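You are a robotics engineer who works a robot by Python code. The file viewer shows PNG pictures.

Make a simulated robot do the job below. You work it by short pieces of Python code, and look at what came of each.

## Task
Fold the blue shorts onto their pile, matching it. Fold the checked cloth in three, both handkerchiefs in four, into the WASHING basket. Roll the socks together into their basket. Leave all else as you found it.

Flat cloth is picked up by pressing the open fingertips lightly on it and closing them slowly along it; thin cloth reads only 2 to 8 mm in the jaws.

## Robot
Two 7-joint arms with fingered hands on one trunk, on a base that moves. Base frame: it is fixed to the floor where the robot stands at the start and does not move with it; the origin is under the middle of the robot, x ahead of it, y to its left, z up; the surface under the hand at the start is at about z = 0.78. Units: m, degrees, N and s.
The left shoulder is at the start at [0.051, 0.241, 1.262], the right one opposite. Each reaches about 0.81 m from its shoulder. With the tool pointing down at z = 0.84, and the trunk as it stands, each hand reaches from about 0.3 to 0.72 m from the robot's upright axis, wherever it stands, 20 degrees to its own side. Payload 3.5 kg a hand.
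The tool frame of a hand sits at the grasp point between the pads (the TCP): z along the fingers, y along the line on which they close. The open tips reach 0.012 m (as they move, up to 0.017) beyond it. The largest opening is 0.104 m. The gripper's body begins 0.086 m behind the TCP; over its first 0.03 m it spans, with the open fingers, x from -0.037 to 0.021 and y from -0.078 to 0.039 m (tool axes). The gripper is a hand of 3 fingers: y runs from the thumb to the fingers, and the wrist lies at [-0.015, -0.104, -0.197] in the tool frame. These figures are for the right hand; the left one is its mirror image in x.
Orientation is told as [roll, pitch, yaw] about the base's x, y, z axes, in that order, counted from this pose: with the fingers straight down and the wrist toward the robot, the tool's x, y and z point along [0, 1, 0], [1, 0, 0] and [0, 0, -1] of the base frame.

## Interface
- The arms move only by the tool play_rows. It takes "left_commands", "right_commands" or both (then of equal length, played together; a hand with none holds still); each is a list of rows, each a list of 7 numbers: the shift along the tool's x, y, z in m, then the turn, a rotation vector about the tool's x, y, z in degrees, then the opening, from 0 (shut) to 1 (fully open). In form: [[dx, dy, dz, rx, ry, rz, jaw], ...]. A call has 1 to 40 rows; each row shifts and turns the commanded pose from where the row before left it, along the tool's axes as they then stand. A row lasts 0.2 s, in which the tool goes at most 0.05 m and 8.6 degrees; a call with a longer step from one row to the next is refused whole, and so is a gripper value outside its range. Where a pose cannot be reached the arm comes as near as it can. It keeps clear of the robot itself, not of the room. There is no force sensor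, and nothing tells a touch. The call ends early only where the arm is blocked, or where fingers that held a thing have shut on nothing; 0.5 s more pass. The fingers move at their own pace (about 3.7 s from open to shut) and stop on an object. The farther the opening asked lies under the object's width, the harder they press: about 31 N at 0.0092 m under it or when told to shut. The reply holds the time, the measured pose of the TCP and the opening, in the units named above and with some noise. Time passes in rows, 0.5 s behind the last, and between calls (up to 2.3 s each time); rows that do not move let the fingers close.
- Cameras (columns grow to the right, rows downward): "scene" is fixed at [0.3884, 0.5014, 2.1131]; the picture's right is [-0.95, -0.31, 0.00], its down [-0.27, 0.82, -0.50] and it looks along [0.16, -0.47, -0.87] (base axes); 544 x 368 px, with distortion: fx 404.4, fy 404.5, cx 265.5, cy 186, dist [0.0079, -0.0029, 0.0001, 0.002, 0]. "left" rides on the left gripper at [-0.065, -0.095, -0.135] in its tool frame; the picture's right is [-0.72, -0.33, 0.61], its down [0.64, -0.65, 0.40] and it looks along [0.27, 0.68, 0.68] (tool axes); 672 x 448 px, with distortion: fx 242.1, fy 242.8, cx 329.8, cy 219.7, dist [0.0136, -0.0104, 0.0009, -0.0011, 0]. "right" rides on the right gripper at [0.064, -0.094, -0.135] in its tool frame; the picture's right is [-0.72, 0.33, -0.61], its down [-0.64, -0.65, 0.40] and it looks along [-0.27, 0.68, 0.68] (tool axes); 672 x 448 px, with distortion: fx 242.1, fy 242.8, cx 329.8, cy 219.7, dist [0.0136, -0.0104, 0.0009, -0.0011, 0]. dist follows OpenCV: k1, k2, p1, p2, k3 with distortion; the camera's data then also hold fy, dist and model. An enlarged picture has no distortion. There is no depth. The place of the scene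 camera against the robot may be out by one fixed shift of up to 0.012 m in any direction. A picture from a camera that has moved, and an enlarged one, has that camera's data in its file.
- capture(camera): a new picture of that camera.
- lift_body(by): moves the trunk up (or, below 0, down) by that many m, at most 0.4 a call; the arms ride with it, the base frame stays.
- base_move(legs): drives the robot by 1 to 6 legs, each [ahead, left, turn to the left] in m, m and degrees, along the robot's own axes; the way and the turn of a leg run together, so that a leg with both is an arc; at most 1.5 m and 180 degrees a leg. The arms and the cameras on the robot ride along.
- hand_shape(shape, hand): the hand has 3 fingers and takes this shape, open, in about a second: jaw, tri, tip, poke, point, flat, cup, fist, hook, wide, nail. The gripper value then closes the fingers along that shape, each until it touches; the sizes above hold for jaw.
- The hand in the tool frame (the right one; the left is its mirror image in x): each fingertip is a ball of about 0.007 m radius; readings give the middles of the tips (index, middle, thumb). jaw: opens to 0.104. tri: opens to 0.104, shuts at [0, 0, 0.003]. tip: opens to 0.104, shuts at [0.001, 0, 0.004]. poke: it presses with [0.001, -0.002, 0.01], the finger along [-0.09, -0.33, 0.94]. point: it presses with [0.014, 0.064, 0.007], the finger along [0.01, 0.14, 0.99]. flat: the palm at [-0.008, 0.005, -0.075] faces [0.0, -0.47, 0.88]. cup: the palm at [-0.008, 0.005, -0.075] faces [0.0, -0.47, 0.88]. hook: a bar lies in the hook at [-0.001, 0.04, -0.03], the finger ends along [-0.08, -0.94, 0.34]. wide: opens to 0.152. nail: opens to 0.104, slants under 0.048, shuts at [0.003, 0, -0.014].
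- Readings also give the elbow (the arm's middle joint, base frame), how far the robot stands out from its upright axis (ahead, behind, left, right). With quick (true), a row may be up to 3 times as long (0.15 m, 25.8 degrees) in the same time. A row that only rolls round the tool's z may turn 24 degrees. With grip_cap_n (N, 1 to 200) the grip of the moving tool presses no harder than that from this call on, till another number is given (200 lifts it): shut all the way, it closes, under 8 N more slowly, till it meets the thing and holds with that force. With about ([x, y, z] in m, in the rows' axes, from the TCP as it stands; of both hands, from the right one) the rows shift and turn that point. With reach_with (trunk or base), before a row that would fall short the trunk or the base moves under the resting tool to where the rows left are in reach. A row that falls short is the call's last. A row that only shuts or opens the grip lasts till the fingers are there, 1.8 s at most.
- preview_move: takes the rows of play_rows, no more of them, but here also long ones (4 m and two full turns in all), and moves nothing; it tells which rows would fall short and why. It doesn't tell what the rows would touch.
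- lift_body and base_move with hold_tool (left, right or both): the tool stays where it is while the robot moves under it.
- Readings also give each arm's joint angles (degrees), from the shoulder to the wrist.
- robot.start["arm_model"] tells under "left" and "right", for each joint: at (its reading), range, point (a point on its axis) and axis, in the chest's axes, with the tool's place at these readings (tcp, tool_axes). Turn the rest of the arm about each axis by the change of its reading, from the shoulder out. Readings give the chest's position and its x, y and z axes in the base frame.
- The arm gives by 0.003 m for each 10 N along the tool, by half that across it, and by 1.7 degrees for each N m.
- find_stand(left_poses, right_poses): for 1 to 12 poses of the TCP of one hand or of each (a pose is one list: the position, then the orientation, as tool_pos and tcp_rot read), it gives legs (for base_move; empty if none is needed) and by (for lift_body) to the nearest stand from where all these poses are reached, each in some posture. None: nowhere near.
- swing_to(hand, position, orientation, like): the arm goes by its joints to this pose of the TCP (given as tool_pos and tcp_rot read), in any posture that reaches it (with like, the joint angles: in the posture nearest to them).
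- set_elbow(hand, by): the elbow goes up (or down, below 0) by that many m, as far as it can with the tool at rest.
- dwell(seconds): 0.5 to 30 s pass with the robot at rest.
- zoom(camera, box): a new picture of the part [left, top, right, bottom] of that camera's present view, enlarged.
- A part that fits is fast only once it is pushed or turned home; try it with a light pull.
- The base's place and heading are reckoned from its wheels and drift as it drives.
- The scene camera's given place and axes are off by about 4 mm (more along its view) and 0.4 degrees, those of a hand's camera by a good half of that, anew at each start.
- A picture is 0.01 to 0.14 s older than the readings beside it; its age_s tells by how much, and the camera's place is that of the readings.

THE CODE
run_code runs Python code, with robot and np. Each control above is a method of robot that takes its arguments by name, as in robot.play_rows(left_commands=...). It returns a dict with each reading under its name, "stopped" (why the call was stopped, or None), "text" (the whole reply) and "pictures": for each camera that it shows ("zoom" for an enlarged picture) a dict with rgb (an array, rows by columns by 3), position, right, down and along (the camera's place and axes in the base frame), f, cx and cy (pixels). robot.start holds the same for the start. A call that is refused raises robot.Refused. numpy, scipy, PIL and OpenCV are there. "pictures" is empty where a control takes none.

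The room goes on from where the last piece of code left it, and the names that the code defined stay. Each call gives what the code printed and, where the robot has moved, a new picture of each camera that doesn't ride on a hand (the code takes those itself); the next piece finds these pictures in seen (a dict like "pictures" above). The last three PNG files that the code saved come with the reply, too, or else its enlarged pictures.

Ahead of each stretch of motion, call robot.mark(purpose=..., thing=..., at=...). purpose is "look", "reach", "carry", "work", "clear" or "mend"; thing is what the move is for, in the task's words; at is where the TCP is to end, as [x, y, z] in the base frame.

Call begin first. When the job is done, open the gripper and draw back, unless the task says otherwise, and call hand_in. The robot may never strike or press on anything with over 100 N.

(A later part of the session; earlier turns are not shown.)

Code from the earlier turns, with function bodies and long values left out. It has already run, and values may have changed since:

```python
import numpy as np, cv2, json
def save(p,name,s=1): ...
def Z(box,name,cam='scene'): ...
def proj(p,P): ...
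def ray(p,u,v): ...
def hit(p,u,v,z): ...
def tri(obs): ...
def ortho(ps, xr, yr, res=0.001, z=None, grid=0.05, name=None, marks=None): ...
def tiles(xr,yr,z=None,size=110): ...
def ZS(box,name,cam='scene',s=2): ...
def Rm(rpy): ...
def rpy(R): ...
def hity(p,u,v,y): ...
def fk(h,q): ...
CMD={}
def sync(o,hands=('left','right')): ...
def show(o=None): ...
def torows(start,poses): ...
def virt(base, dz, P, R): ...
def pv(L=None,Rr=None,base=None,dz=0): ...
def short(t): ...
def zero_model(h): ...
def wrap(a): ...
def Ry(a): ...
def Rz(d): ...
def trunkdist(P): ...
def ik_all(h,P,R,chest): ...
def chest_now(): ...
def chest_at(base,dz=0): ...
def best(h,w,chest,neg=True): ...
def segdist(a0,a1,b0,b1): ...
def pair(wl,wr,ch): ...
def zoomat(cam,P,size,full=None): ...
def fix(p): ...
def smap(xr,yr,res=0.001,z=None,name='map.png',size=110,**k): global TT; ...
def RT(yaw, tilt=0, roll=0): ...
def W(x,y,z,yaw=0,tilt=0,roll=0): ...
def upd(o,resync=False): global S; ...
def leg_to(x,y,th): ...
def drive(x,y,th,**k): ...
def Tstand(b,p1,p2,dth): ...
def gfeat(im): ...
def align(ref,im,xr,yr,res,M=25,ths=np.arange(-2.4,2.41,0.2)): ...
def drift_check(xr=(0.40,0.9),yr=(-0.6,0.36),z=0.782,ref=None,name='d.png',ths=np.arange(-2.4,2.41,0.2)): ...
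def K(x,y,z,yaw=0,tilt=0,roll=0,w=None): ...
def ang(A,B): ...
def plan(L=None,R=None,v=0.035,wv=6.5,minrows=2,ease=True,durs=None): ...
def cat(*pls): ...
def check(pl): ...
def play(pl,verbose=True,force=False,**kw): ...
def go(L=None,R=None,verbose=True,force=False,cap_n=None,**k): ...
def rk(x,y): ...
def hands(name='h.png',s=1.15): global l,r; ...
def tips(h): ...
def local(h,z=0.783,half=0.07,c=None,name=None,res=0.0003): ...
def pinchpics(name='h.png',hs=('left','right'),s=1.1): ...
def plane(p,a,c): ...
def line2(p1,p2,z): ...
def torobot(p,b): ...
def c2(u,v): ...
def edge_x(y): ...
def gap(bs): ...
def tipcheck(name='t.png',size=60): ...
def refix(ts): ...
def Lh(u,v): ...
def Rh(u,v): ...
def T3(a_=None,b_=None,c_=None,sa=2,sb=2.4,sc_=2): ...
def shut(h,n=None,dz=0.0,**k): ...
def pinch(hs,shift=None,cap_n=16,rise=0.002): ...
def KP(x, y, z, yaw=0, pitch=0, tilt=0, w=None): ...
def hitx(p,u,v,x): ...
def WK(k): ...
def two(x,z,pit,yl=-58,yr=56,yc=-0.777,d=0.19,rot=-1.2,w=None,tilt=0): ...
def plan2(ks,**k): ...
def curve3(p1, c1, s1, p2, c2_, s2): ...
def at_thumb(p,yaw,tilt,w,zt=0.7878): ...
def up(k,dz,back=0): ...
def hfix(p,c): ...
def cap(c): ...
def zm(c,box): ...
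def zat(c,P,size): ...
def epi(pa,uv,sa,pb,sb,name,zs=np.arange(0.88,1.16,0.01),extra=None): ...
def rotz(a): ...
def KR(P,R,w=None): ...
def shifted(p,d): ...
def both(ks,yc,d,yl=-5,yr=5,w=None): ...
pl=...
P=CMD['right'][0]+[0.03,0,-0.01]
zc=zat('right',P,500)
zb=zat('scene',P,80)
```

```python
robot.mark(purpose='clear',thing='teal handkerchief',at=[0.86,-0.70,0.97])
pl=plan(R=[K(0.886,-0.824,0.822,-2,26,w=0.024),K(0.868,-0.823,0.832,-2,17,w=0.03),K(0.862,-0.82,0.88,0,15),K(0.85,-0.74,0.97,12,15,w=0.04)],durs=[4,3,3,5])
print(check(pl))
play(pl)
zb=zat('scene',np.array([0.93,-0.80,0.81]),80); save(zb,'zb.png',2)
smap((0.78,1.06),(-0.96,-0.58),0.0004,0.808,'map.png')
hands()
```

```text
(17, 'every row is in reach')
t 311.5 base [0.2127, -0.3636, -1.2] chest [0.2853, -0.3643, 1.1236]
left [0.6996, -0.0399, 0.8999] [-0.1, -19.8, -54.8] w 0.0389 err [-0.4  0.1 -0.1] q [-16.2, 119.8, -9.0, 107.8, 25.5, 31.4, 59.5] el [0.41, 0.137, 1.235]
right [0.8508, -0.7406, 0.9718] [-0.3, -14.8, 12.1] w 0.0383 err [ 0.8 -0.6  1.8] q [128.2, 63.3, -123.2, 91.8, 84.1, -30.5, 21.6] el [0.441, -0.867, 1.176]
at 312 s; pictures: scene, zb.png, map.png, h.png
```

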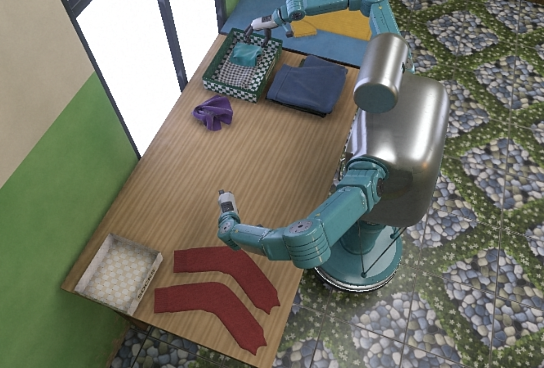

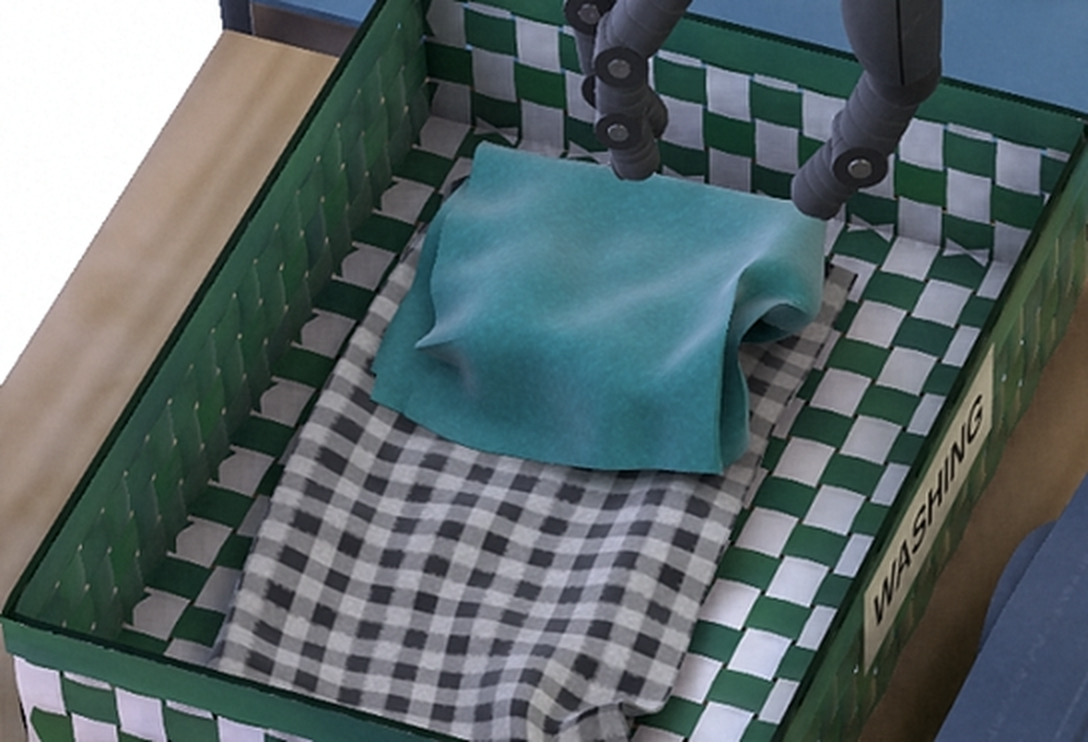

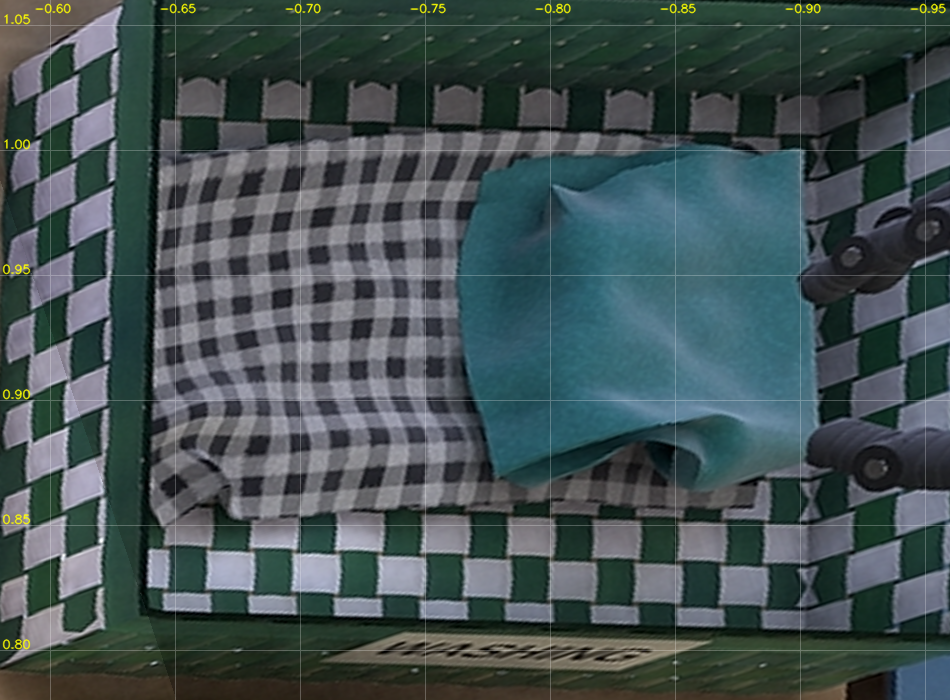

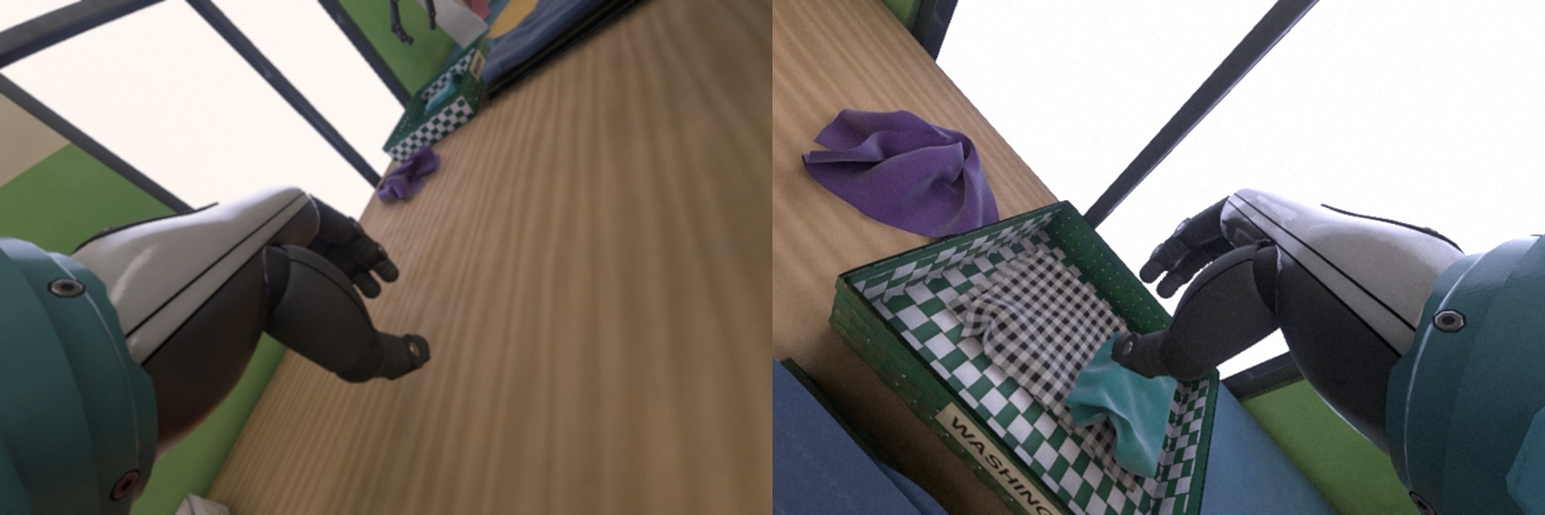

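```python
Pp=np.array([0.95,-0.49,0.80])
zb=zat('scene',Pp,56); save(zb,'zb.png',2.4)
zc=zat('right',Pp,230); save(zc,'zc.png',2)
za=zat('left',Pp,112); save(za,'za.png',2)
```

```text
at 312 s; pictures: zb.png, zc.png, za.png
```

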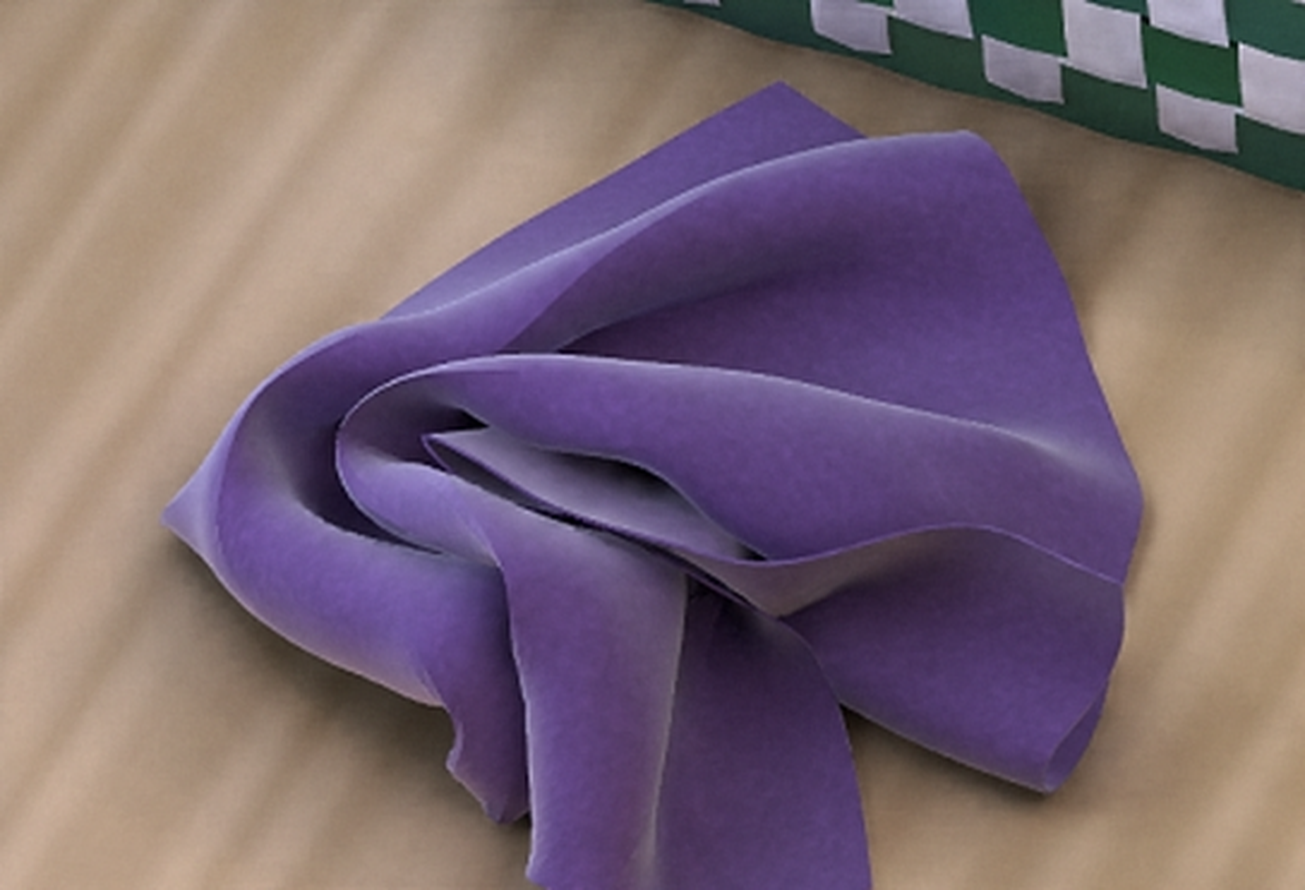

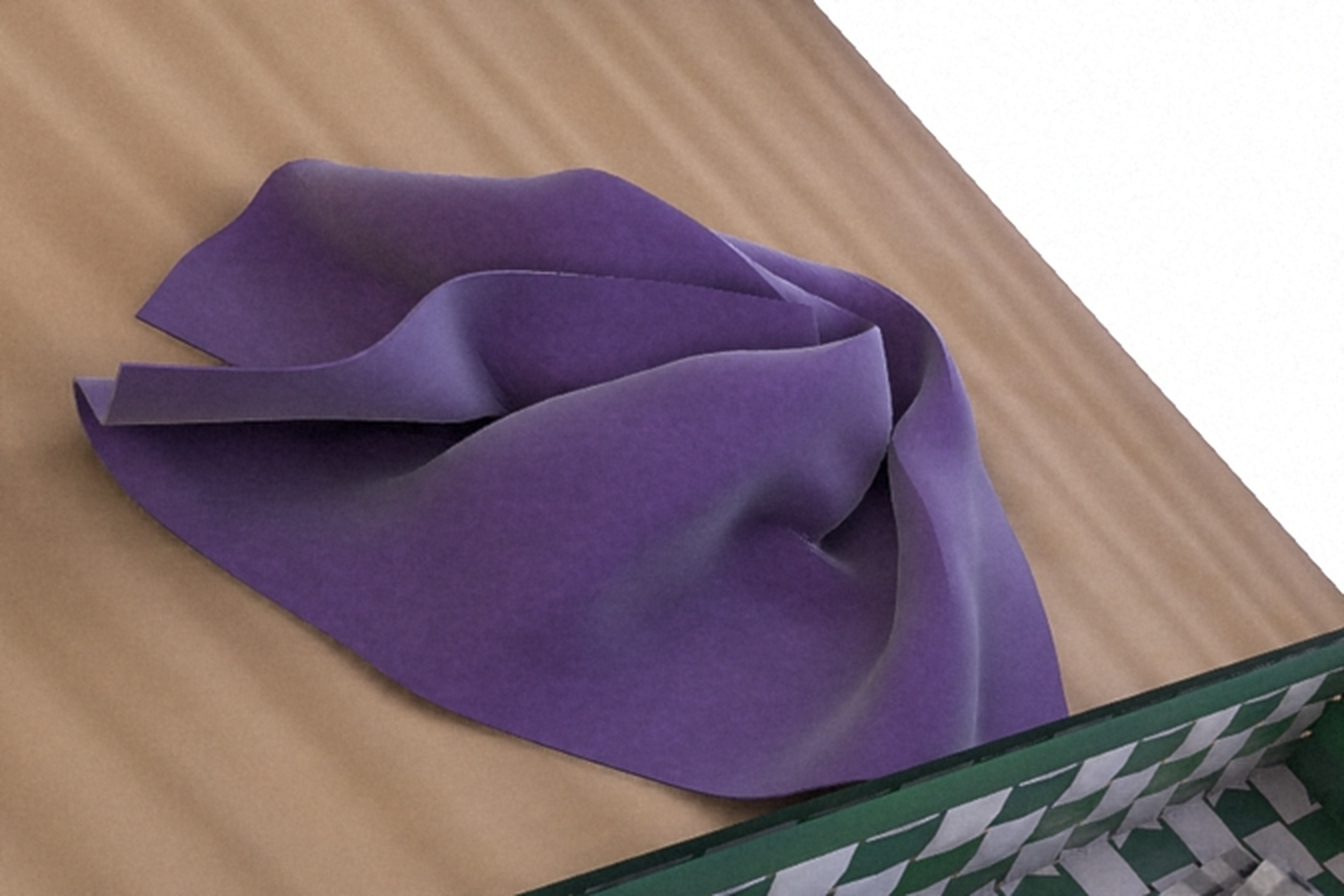

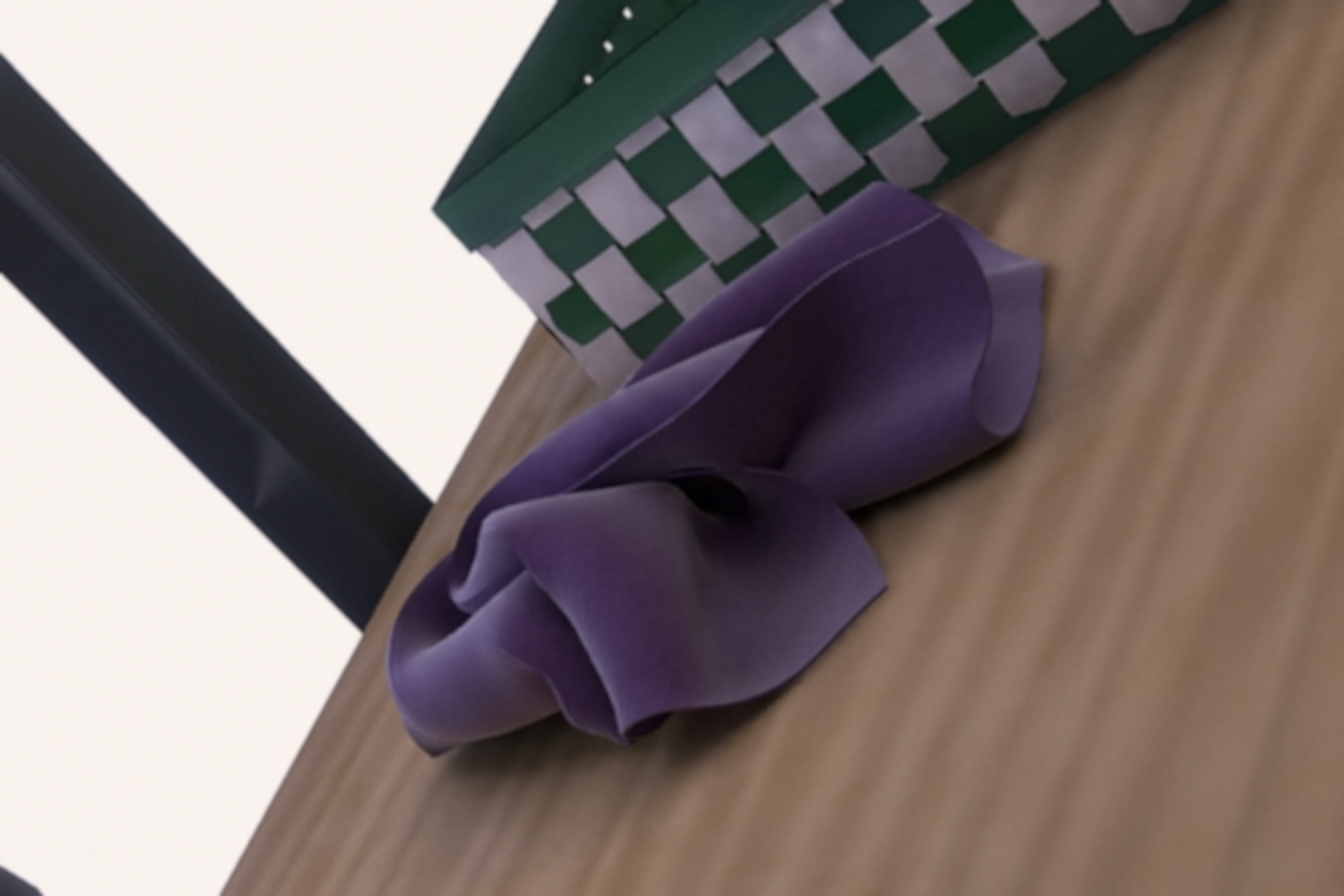

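```python
print('P2',T3((942,215),(1120,583),(120,363)))
print('P1',T3((886,587),None,(137,317)))
eT=curve3(zb,[(1120,583),(1070,558),(1020,537),(970,527),(900,533),(830,552)],2.4,zc,[(120,363),(230,366),(330,364),(375,345),(420,305),(460,277),(520,270),(620,278),(812,305)],2)
eT2=curve3(za,[(942,215),(890,243),(840,265),(790,305),(750,350)],2,zc,[(120,363),(230,366),(330,364),(375,345),(420,305),(460,277),(520,270),(620,278),(812,305)],2)
eS=curve3(za,[(942,215),(970,245),(988,285),(988,335),(975,385),(975,415),(1000,437),(1030,405)],2,zc,[(120,363),(113,395),(105,425),(90,400),(76,380),(76,400),(100,460),(160,520)],2)
eS2=curve3(zb,[(1120,583),(1123,630),(1105,690),(1060,745),(1047,780),(1052,793)],2.4,za,[(942,215),(970,245),(988,285),(988,335),(975,385),(975,415),(1000,437),(1030,405)],2)
print(eT);print(eT2);print(eS);print(eS2)
smap((0.82,1.08),(-0.62,-0.36),0.0003,0.783,'map.png')
```

```text
P2 (array([ 0.8596, -0.4725,  0.8214]), array([1.2, 1.2, 1. ]))
P1 (array([ 0.8917, -0.4259,  0.781 ]), array([0.7, 0.7]))
[[ 0.8603 -0.472   0.8205  0.7512]
 [ 0.8696 -0.4735  0.8212  0.0543]
 [ 0.8794 -0.4748  0.8216  0.055 ]
 [ 0.8888 -0.4743  0.8214  0.001 ]
 [ 0.8998 -0.4688  0.8218  0.0602]
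 [ 0.9101 -0.4613  0.821   0.0627]]
[[ 0.8595 -0.4736  0.8219  0.7421]
 [ 0.872  -0.4749  0.8222  0.0865]
 [ 0.8844 -0.4766  0.8234  0.0786]
 [ 0.8961 -0.4723  0.8237  0.0981]
 [ 0.9054 -0.4653  0.8229  0.026 ]]
[[ 0.8593 -0.4745  0.8212  0.0126]
 [ 0.8567 -0.471   0.8143  0.0042]
 [ 0.8586 -0.47    0.8058  0.0367]
 [ 0.8621 -0.4647  0.7991  0.0449]
 [ 0.8674 -0.4583  0.7941  0.0041]
 [ 0.8696 -0.455   0.7901  0.0051]
 [ 0.869  -0.4558  0.783   0.0384]
 [ 0.8692 -0.4715  0.7791  0.4198]]
[[ 0.8656 -0.484   0.804   0.0215]
 [ 0.8613 -0.4744  0.8038  0.0178]
 [ 0.8605 -0.463   0.8008  0.0415]
 [ 0.8659 -0.4536  0.7943  0.0006]
 [ 0.8652 -0.4467  0.7932  0.5868]
 [ 0.8628 -0.4431  0.7948  0.4553]]
at 312 s; pictures: map.png
```

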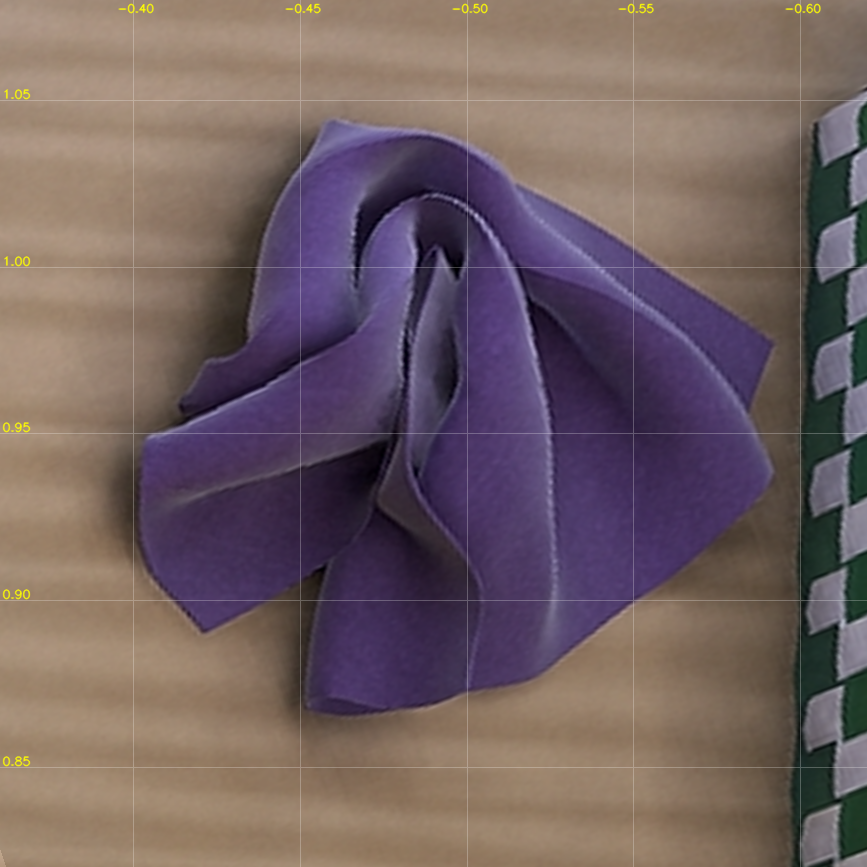

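```python
ch=chest_now()
Pq=np.array([0.882,-0.468,0.805])
for yaw,pit,tl in [(-80,40,-15),(-70,35,-15),(-60,30,-15),(-80,50,-20),(-70,45,-10)]:
    k=KP(*Pq,yaw,pit,tl,w=0.028); R_=k[1]
    pre=KR(Pq-0.06*R_[:,2],R_,0.028)
    mid=KP(0.84,-0.58,0.93,-25,20,0,w=0.03)
    print(yaw,pit,tl,np.round(R_[:,1],2),np.round(R_[:,2],2),round(best('right',WK(k),ch)[0]),np.round(Pq+R_@[0.064,-0.094,-0.135],3),np.round(Pq+R_@[-0.015,-0.104,-0.197],3),check(plan(R=[mid,pre,k])))
```

```text
-80 40 -15 [ 0.29 -0.95 -0.09] [ 0.59  0.25 -0.77] 26 [ 0.823 -0.402  0.958] [ 0.724 -0.422  0.956] (18, 'every row is in reach')
-70 35 -15 [ 0.42 -0.91 -0.02] [ 0.48  0.24 -0.84] 29 [ 0.827 -0.394  0.955] [ 0.732 -0.427  0.965] (17, 'every row is in reach')
-60 30 -15 [ 0.55 -0.84  0.02] [ 0.37  0.22 -0.9 ] 35 [ 0.828 -0.388  0.953] [ 0.741 -0.433  0.974] (15, 'every row is in reach')
-80 50 -20 [ 0.37 -0.93 -0.09] [ 0.68  0.34 -0.65] 34 [ 0.796 -0.415  0.95 ] [ 0.7   -0.441  0.932] (18, 'every row is in reach')
-70 45 -10 [ 0.36 -0.93  0.12] [ 0.65  0.16 -0.74] 28 [ 0.802 -0.381  0.936] [ 0.706 -0.409  0.928] (17, 'every row is in reach')
at 312 s; pictures: scene
```

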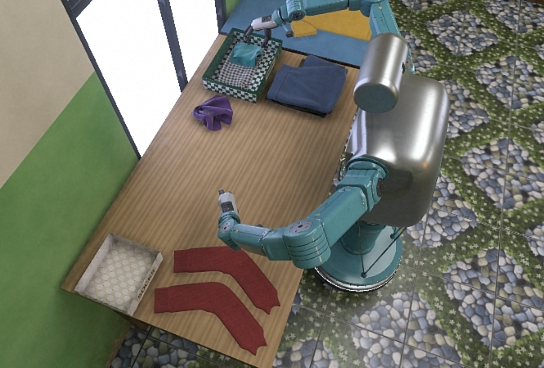

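```python
k=KP(*Pq,-80,40,-15,w=0.028); R_=k[1]
robot.mark(purpose='reach',thing='purple handkerchief: standing corner',at=Pq.tolist())
pl=plan(R=[KP(0.84,-0.58,0.93,-25,20,0,w=0.03),KR(Pq-0.06*R_[:,2],R_,0.028),k],L=[K(0.77,-0.12,0.90,-45,16),K(0.83,-0.20,0.885,-35,12),K(0.84,-0.22,0.88,-32,10)])
print(check(pl))
play(pl)
print(tips('right'))
zb=zat('scene',Pq,56); save(zb,'zb.png',2)
zc=zat('right',Pq,260); save(zc,'zc.png',1.6)
za=zat('left',Pq,150); save(za,'za.png',1.6)
```

```text
(18, 'every row is in reach')
t 315.6 base [0.2127, -0.3636, -1.2] chest [0.2853, -0.3645, 1.1237]
left [0.8399, -0.2193, 0.8796] [-0.2, -10.0, -31.9] w 0.0389 err [-0.1  0.7 -0.4] q [-52.8, 146.4, 39.1, 97.4, 53.6, -14.3, 68.0] el [0.559, 0.022, 1.212]
right [0.8824, -0.4688, 0.8053] [39.4, 5.2, -72.5] w 0.0267 err [ 0.4 -0.8  0.3] q [80.4, 13.7, -89.7, 76.8, 22.7, -86.0, 157.0] el [0.578, -0.655, 1.011]
[[ 0.8951 -0.4871  0.8038]
 [ 0.8832 -0.4904  0.7937]
 [ 0.8775 -0.4469  0.8049]]
at 316 s; pictures: scene, zb.png, zc.png, za.png
```

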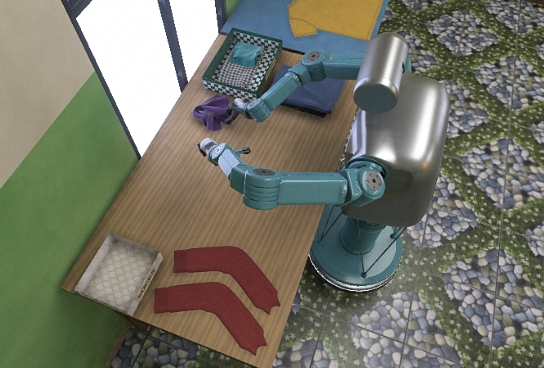

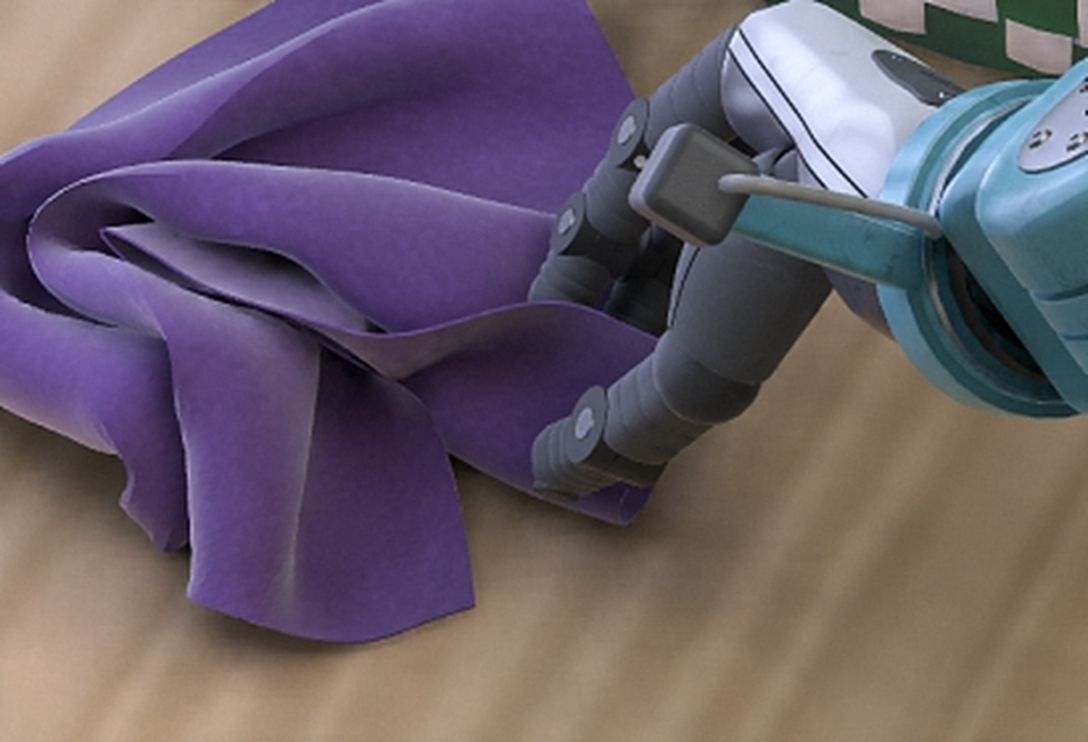

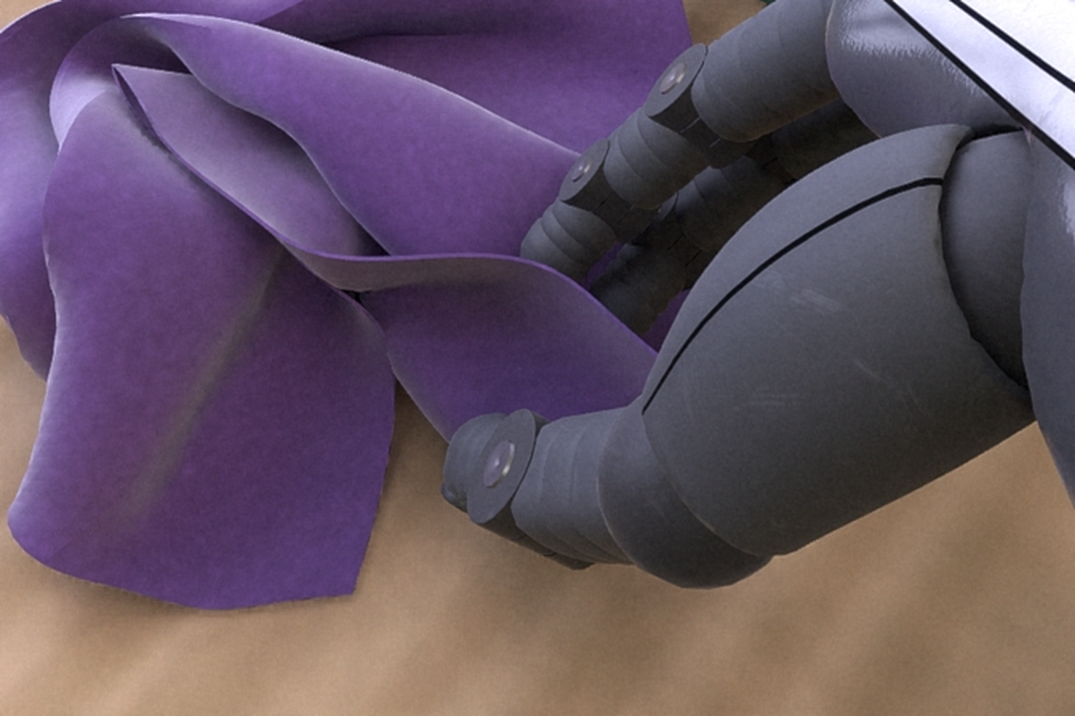

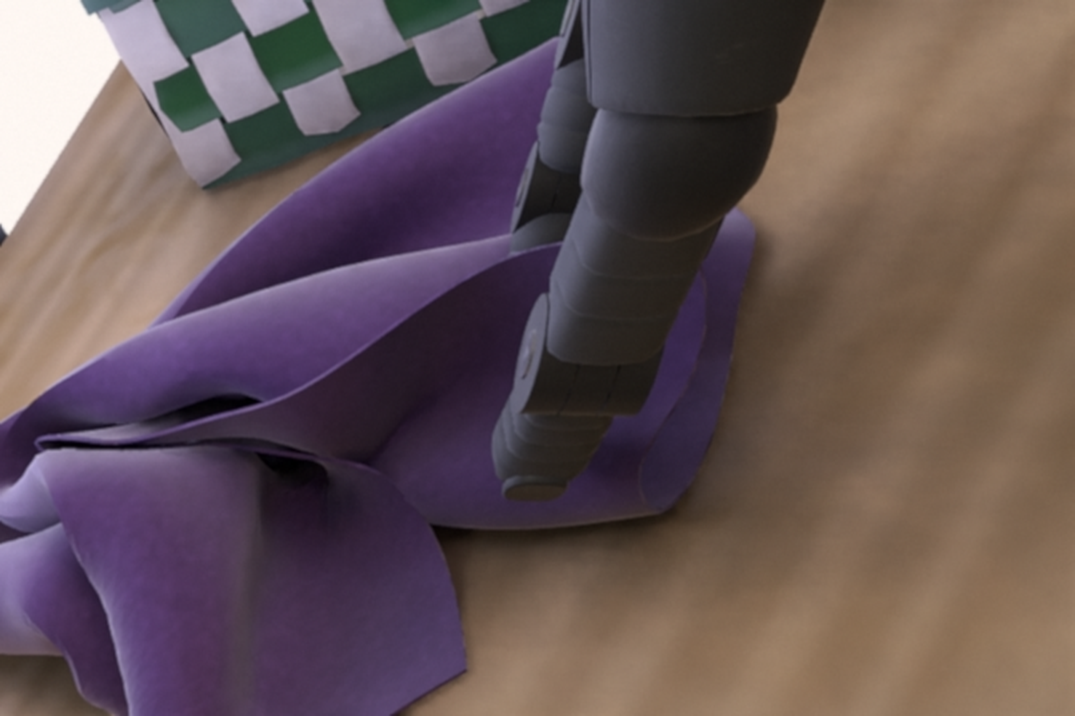

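```python
shut('right',n=5,cap_n=16)
print(tips('right'))
robot.mark(purpose='work',thing='purple handkerchief: draw the corner out',at=[0.85,-0.555,0.90])
pl=plan(R=[KP(0.868,-0.48,0.84,-60,32,-8),K(0.852,-0.52,0.88,-20,12,32),K(0.85,-0.555,0.90,8,8,32)],v=0.025)
print(check(pl))
play(pl)
print(tips('right'))
Pp=np.array([0.92,-0.48,0.82])
zb=zat('scene',Pp,75); save(zb,'zb.png',2.4)
zc=zat('right',Pp,360); save(zc,'zc.png',2)
za=zat('left',Pp,210); save(za,'za.png',2)
```

```text
t 318.3 base [0.2128, -0.3637, -1.2] chest [0.2853, -0.3644, 1.1237]
left [0.8398, -0.2193, 0.8796] [-0.2, -10.1, -31.9] w 0.0389 err [-0.2  0.7 -0.4] q [-52.8, 146.4, 39.1, 97.4, 53.5, -14.3, 68.0] el [0.559, 0.022, 1.212]
right [0.8822, -0.4689, 0.8053] [39.4, 5.1, -72.5] w 0.0067 err [ 0.2 -0.9  0.3] q [80.4, 13.7, -89.8, 76.9, 22.6, -86.0, 157.1] el [0.578, -0.655, 1.011]
right [[0.0062, 0.0081, 0.0027], [-0.0104, 0.0059, 0.0018], [0.0003, -0.0033, 0.0016]]
[[ 0.8909 -0.4748  0.8064]
 [ 0.8772 -0.4759  0.7968]
 [ 0.8824 -0.4653  0.8046]]
(16, 'every row is in reach')
t 322.2 base [0.2128, -0.3637, -1.2] chest [0.2852, -0.3645, 1.1238]
left [0.8398, -0.2193, 0.8795] [-0.2, -10.1, -31.9] w 0.0389 err [-0.2  0.7 -0.5] q [-52.8, 146.4, 39.1, 97.4, 53.4, -14.3, 68.1] el [0.559, 0.022, 1.212]
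right [0.851, -0.5563, 0.9004] [31.9, -7.9, 8.3] w 0.0055 err [ 1.  -1.3  0.4] q [109.6, 48.5, -116.5, 87.6, 108.9, -16.3, 25.9] el [0.513, -0.819, 1.137]
[[ 0.8578 -0.5485  0.9025]
 [ 0.8582 -0.5637  0.8934]
 [ 0.8472 -0.5575  0.8988]]
at 325 s; pictures: scene, zb.png, zc.png, za.png
```

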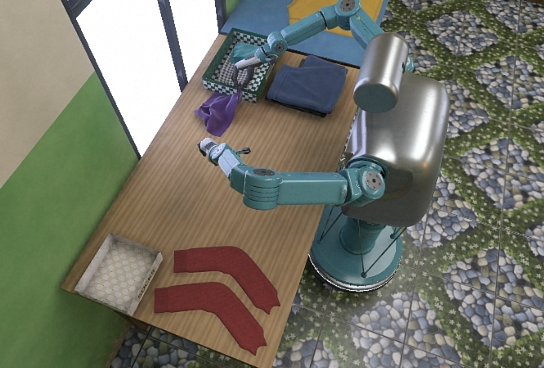

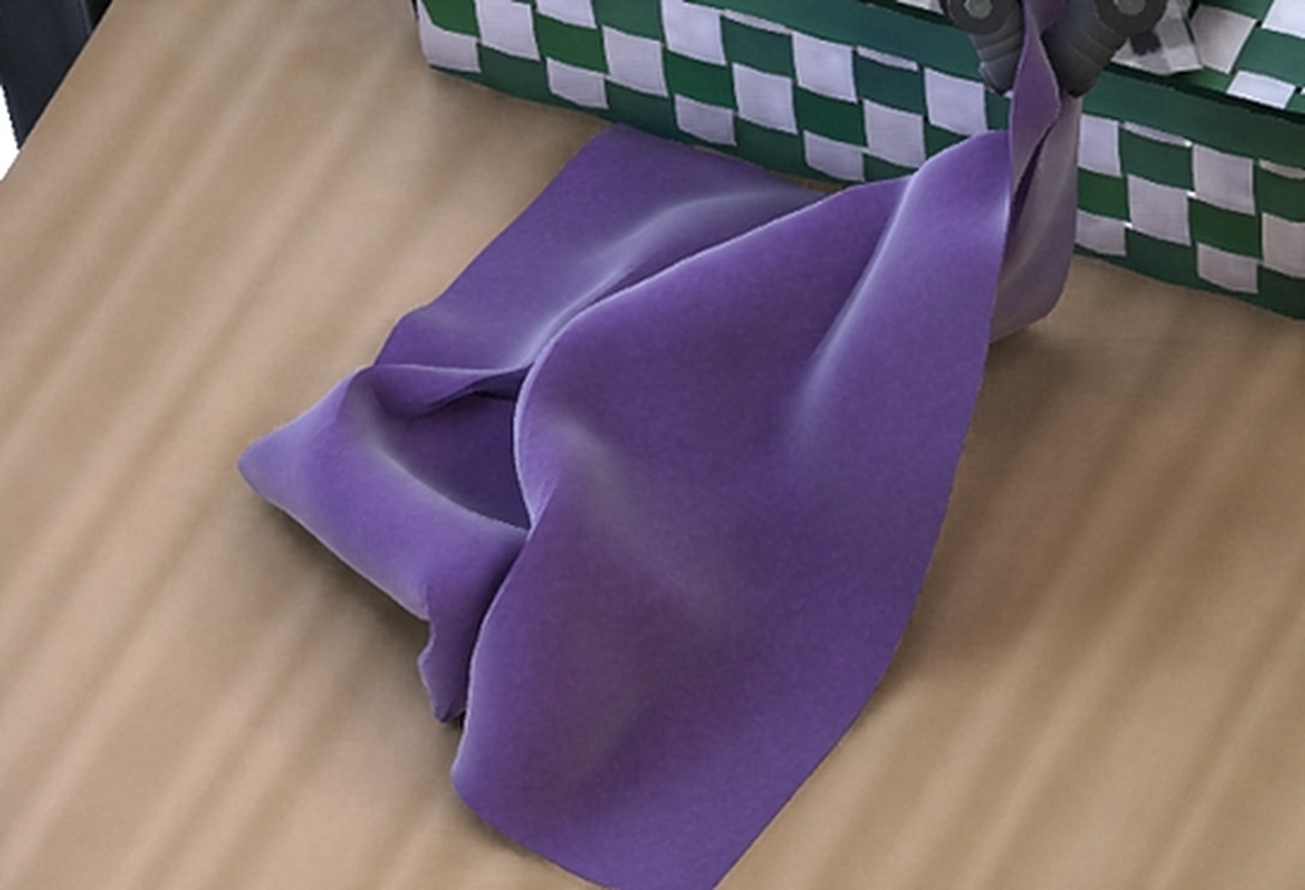

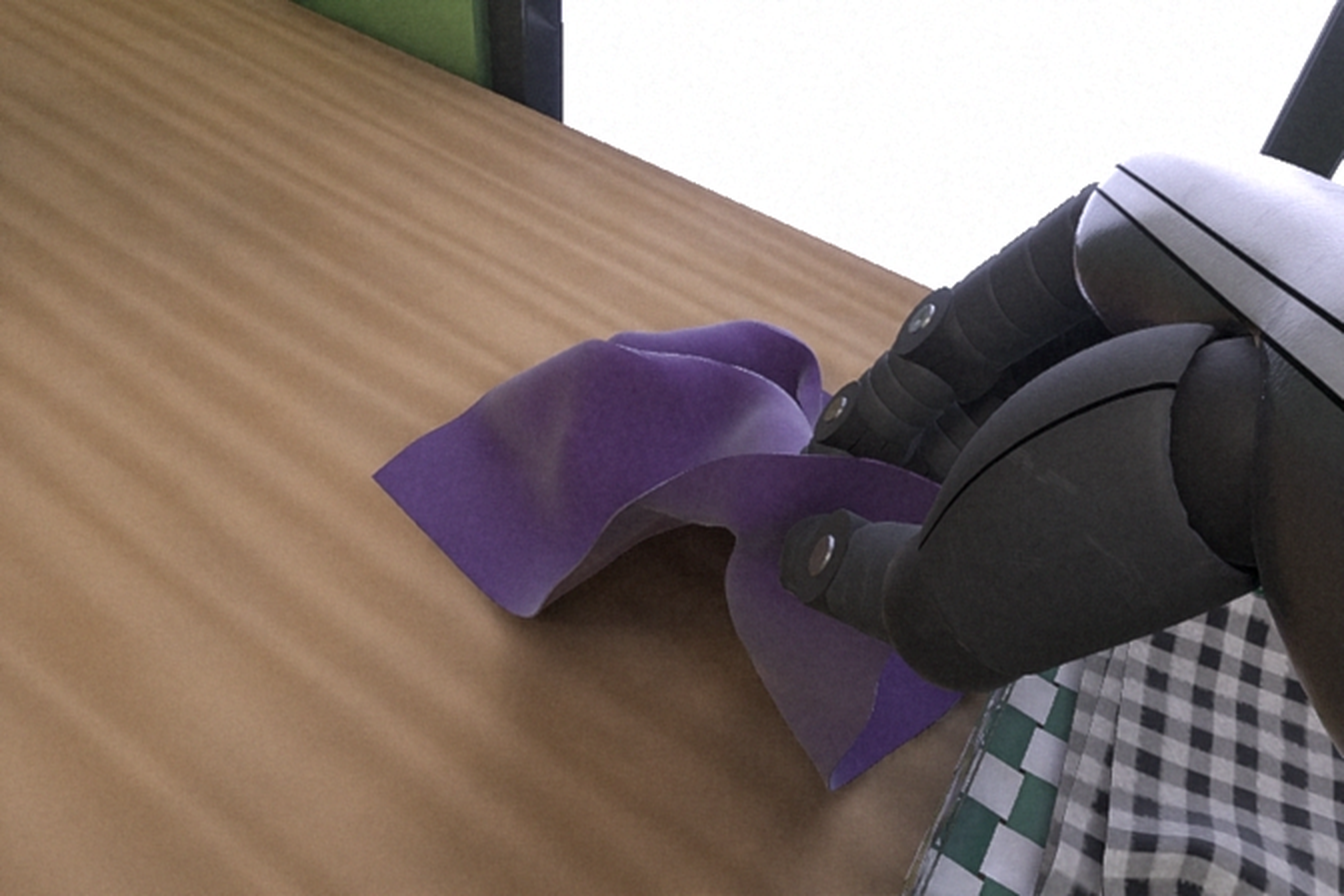

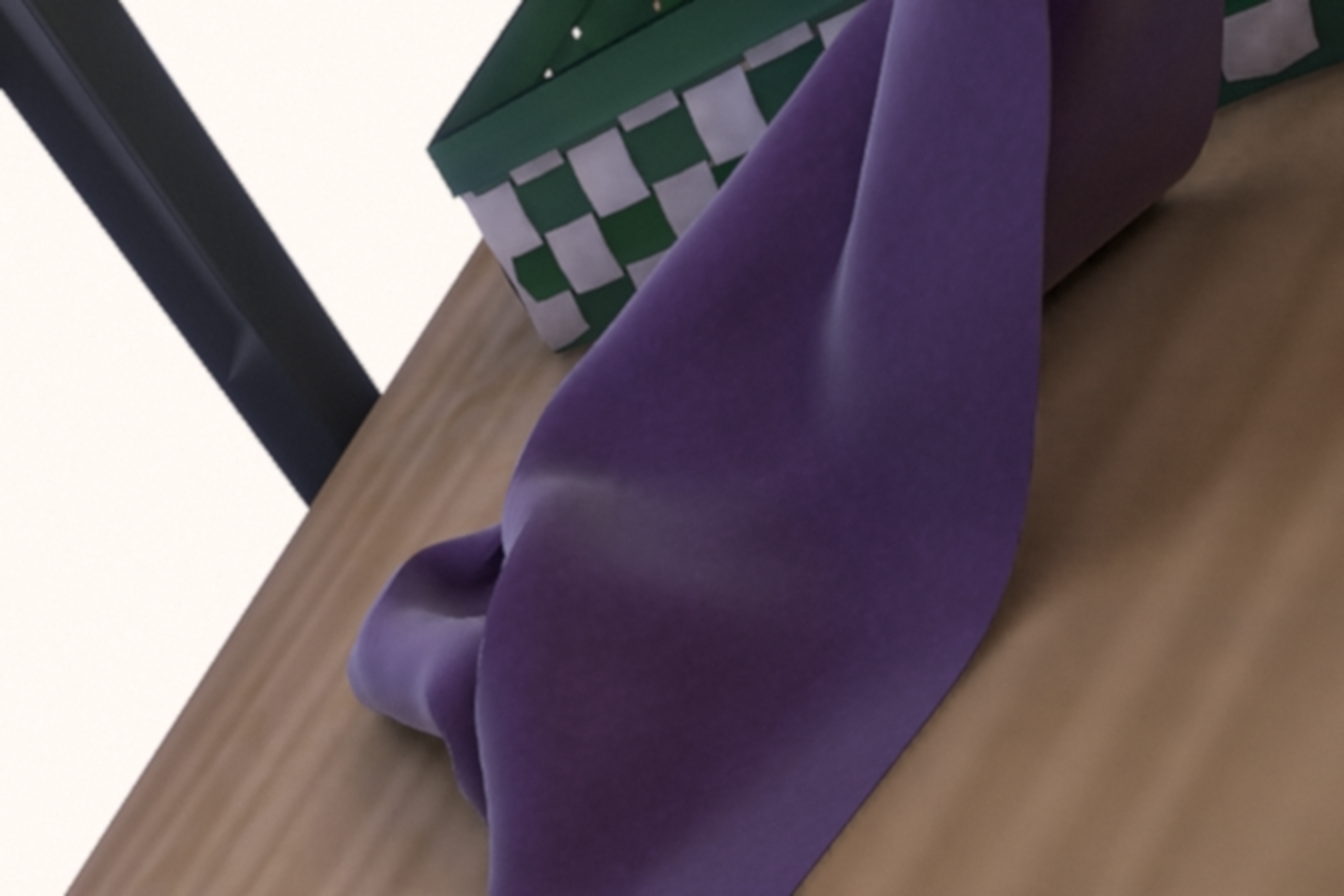

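```python
print(hit(zc,373/2,476/2,0.782),hit(zc,530/2,616/2,0.783),hit(zc,470/2,410/2,0.785))
smap((0.80,1.06),(-0.58,-0.32),0.0003,0.782,'map.png')
ortho([cap('left')],(0.80,1.06),(-0.58,-0.32),0.0003,0.782,name='m2.png')
print(at_thumb((0.88,-0.385),-30,1.5,0.044))
```

```text
[ 0.8815 -0.3849  0.782 ] [ 0.867  -0.4651  0.783 ] [ 0.9222 -0.3888  0.785 ]
(array([ 0.9055, -0.3997,  0.7911]), array([[ 0.5   ,  0.8657,  0.0227],
       [ 0.866 , -0.4998, -0.0131],
       [ 0.    ,  0.0262, -0.9997]]), 0.4230769230769231)
at 328 s; pictures: map.png, m2.png
```

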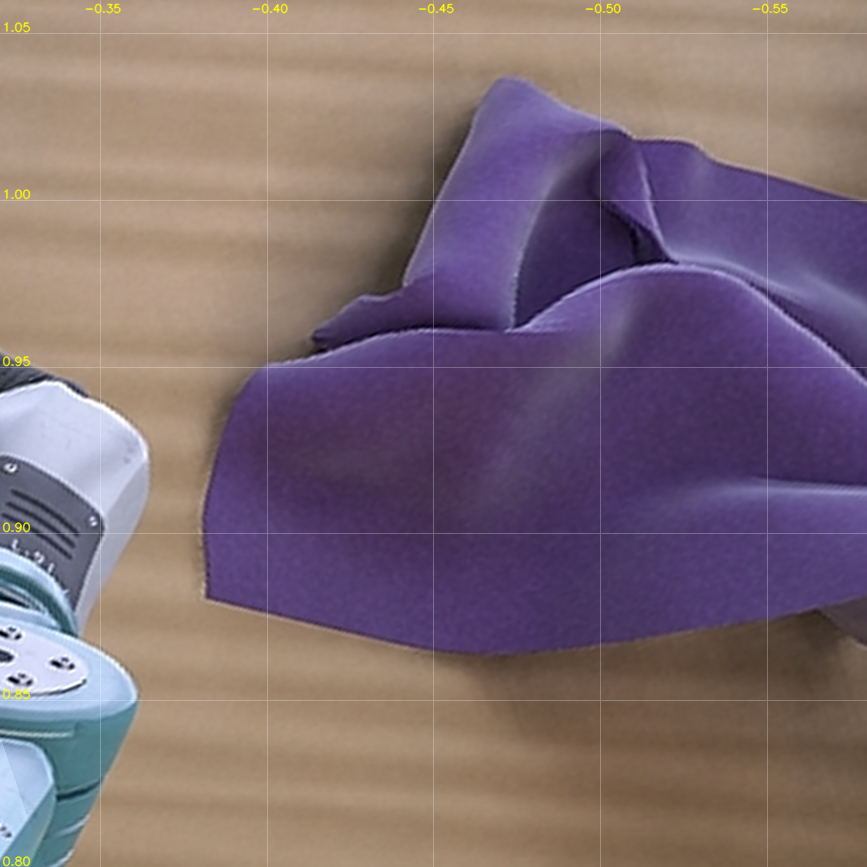

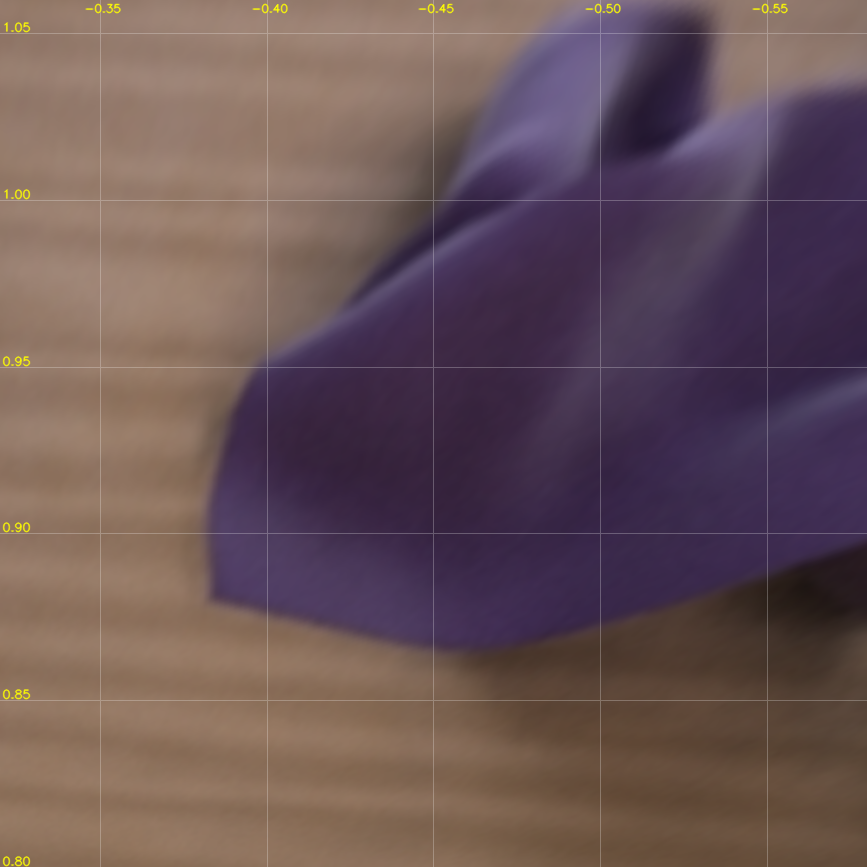

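```python
robot.mark(purpose='work',thing='purple handkerchief: lift it to hang',at=[0.76,-0.40,1.14])
pl=plan(R=[K(0.84,-0.52,0.98,10,10,30),K(0.80,-0.45,1.08,14,12,22),K(0.76,-0.40,1.14,16,15,18)],v=0.03)
print(check(pl))
play(pl)
robot.dwell(seconds=0.5)
Pp=np.array([0.78,-0.39,0.96])
zb=zat('scene',Pp,135); save(zb,'zb.png',2.4)
zc=zat('right',Pp,400); save(zc,'zc.png',2)
za=zat('left',Pp+[0,0,-0.06],360); save(za,'za.png',2)
```

```text
(12, 'every row is in reach')
t 331.3 base [0.2128, -0.3636, -1.2] chest [0.2853, -0.3644, 1.1234]
left [0.8399, -0.2195, 0.8795] [-0.2, -10.1, -31.9] w 0.0389 err [-0.1  0.5 -0.5] q [-52.7, 146.4, 39.1, 97.4, 53.5, -14.2, 68.0] el [0.559, 0.022, 1.212]
right [0.7602, -0.3997, 1.1401] [17.9, -15.0, 16.2] w 0.0055 err [0.2 0.3 0.1] q [149.3, 32.0, -116.2, 107.2, 89.4, -37.8, 71.0] el [0.487, -0.748, 1.31]
at 334 s; pictures: scene, zb.png, zc.png, za.png
```

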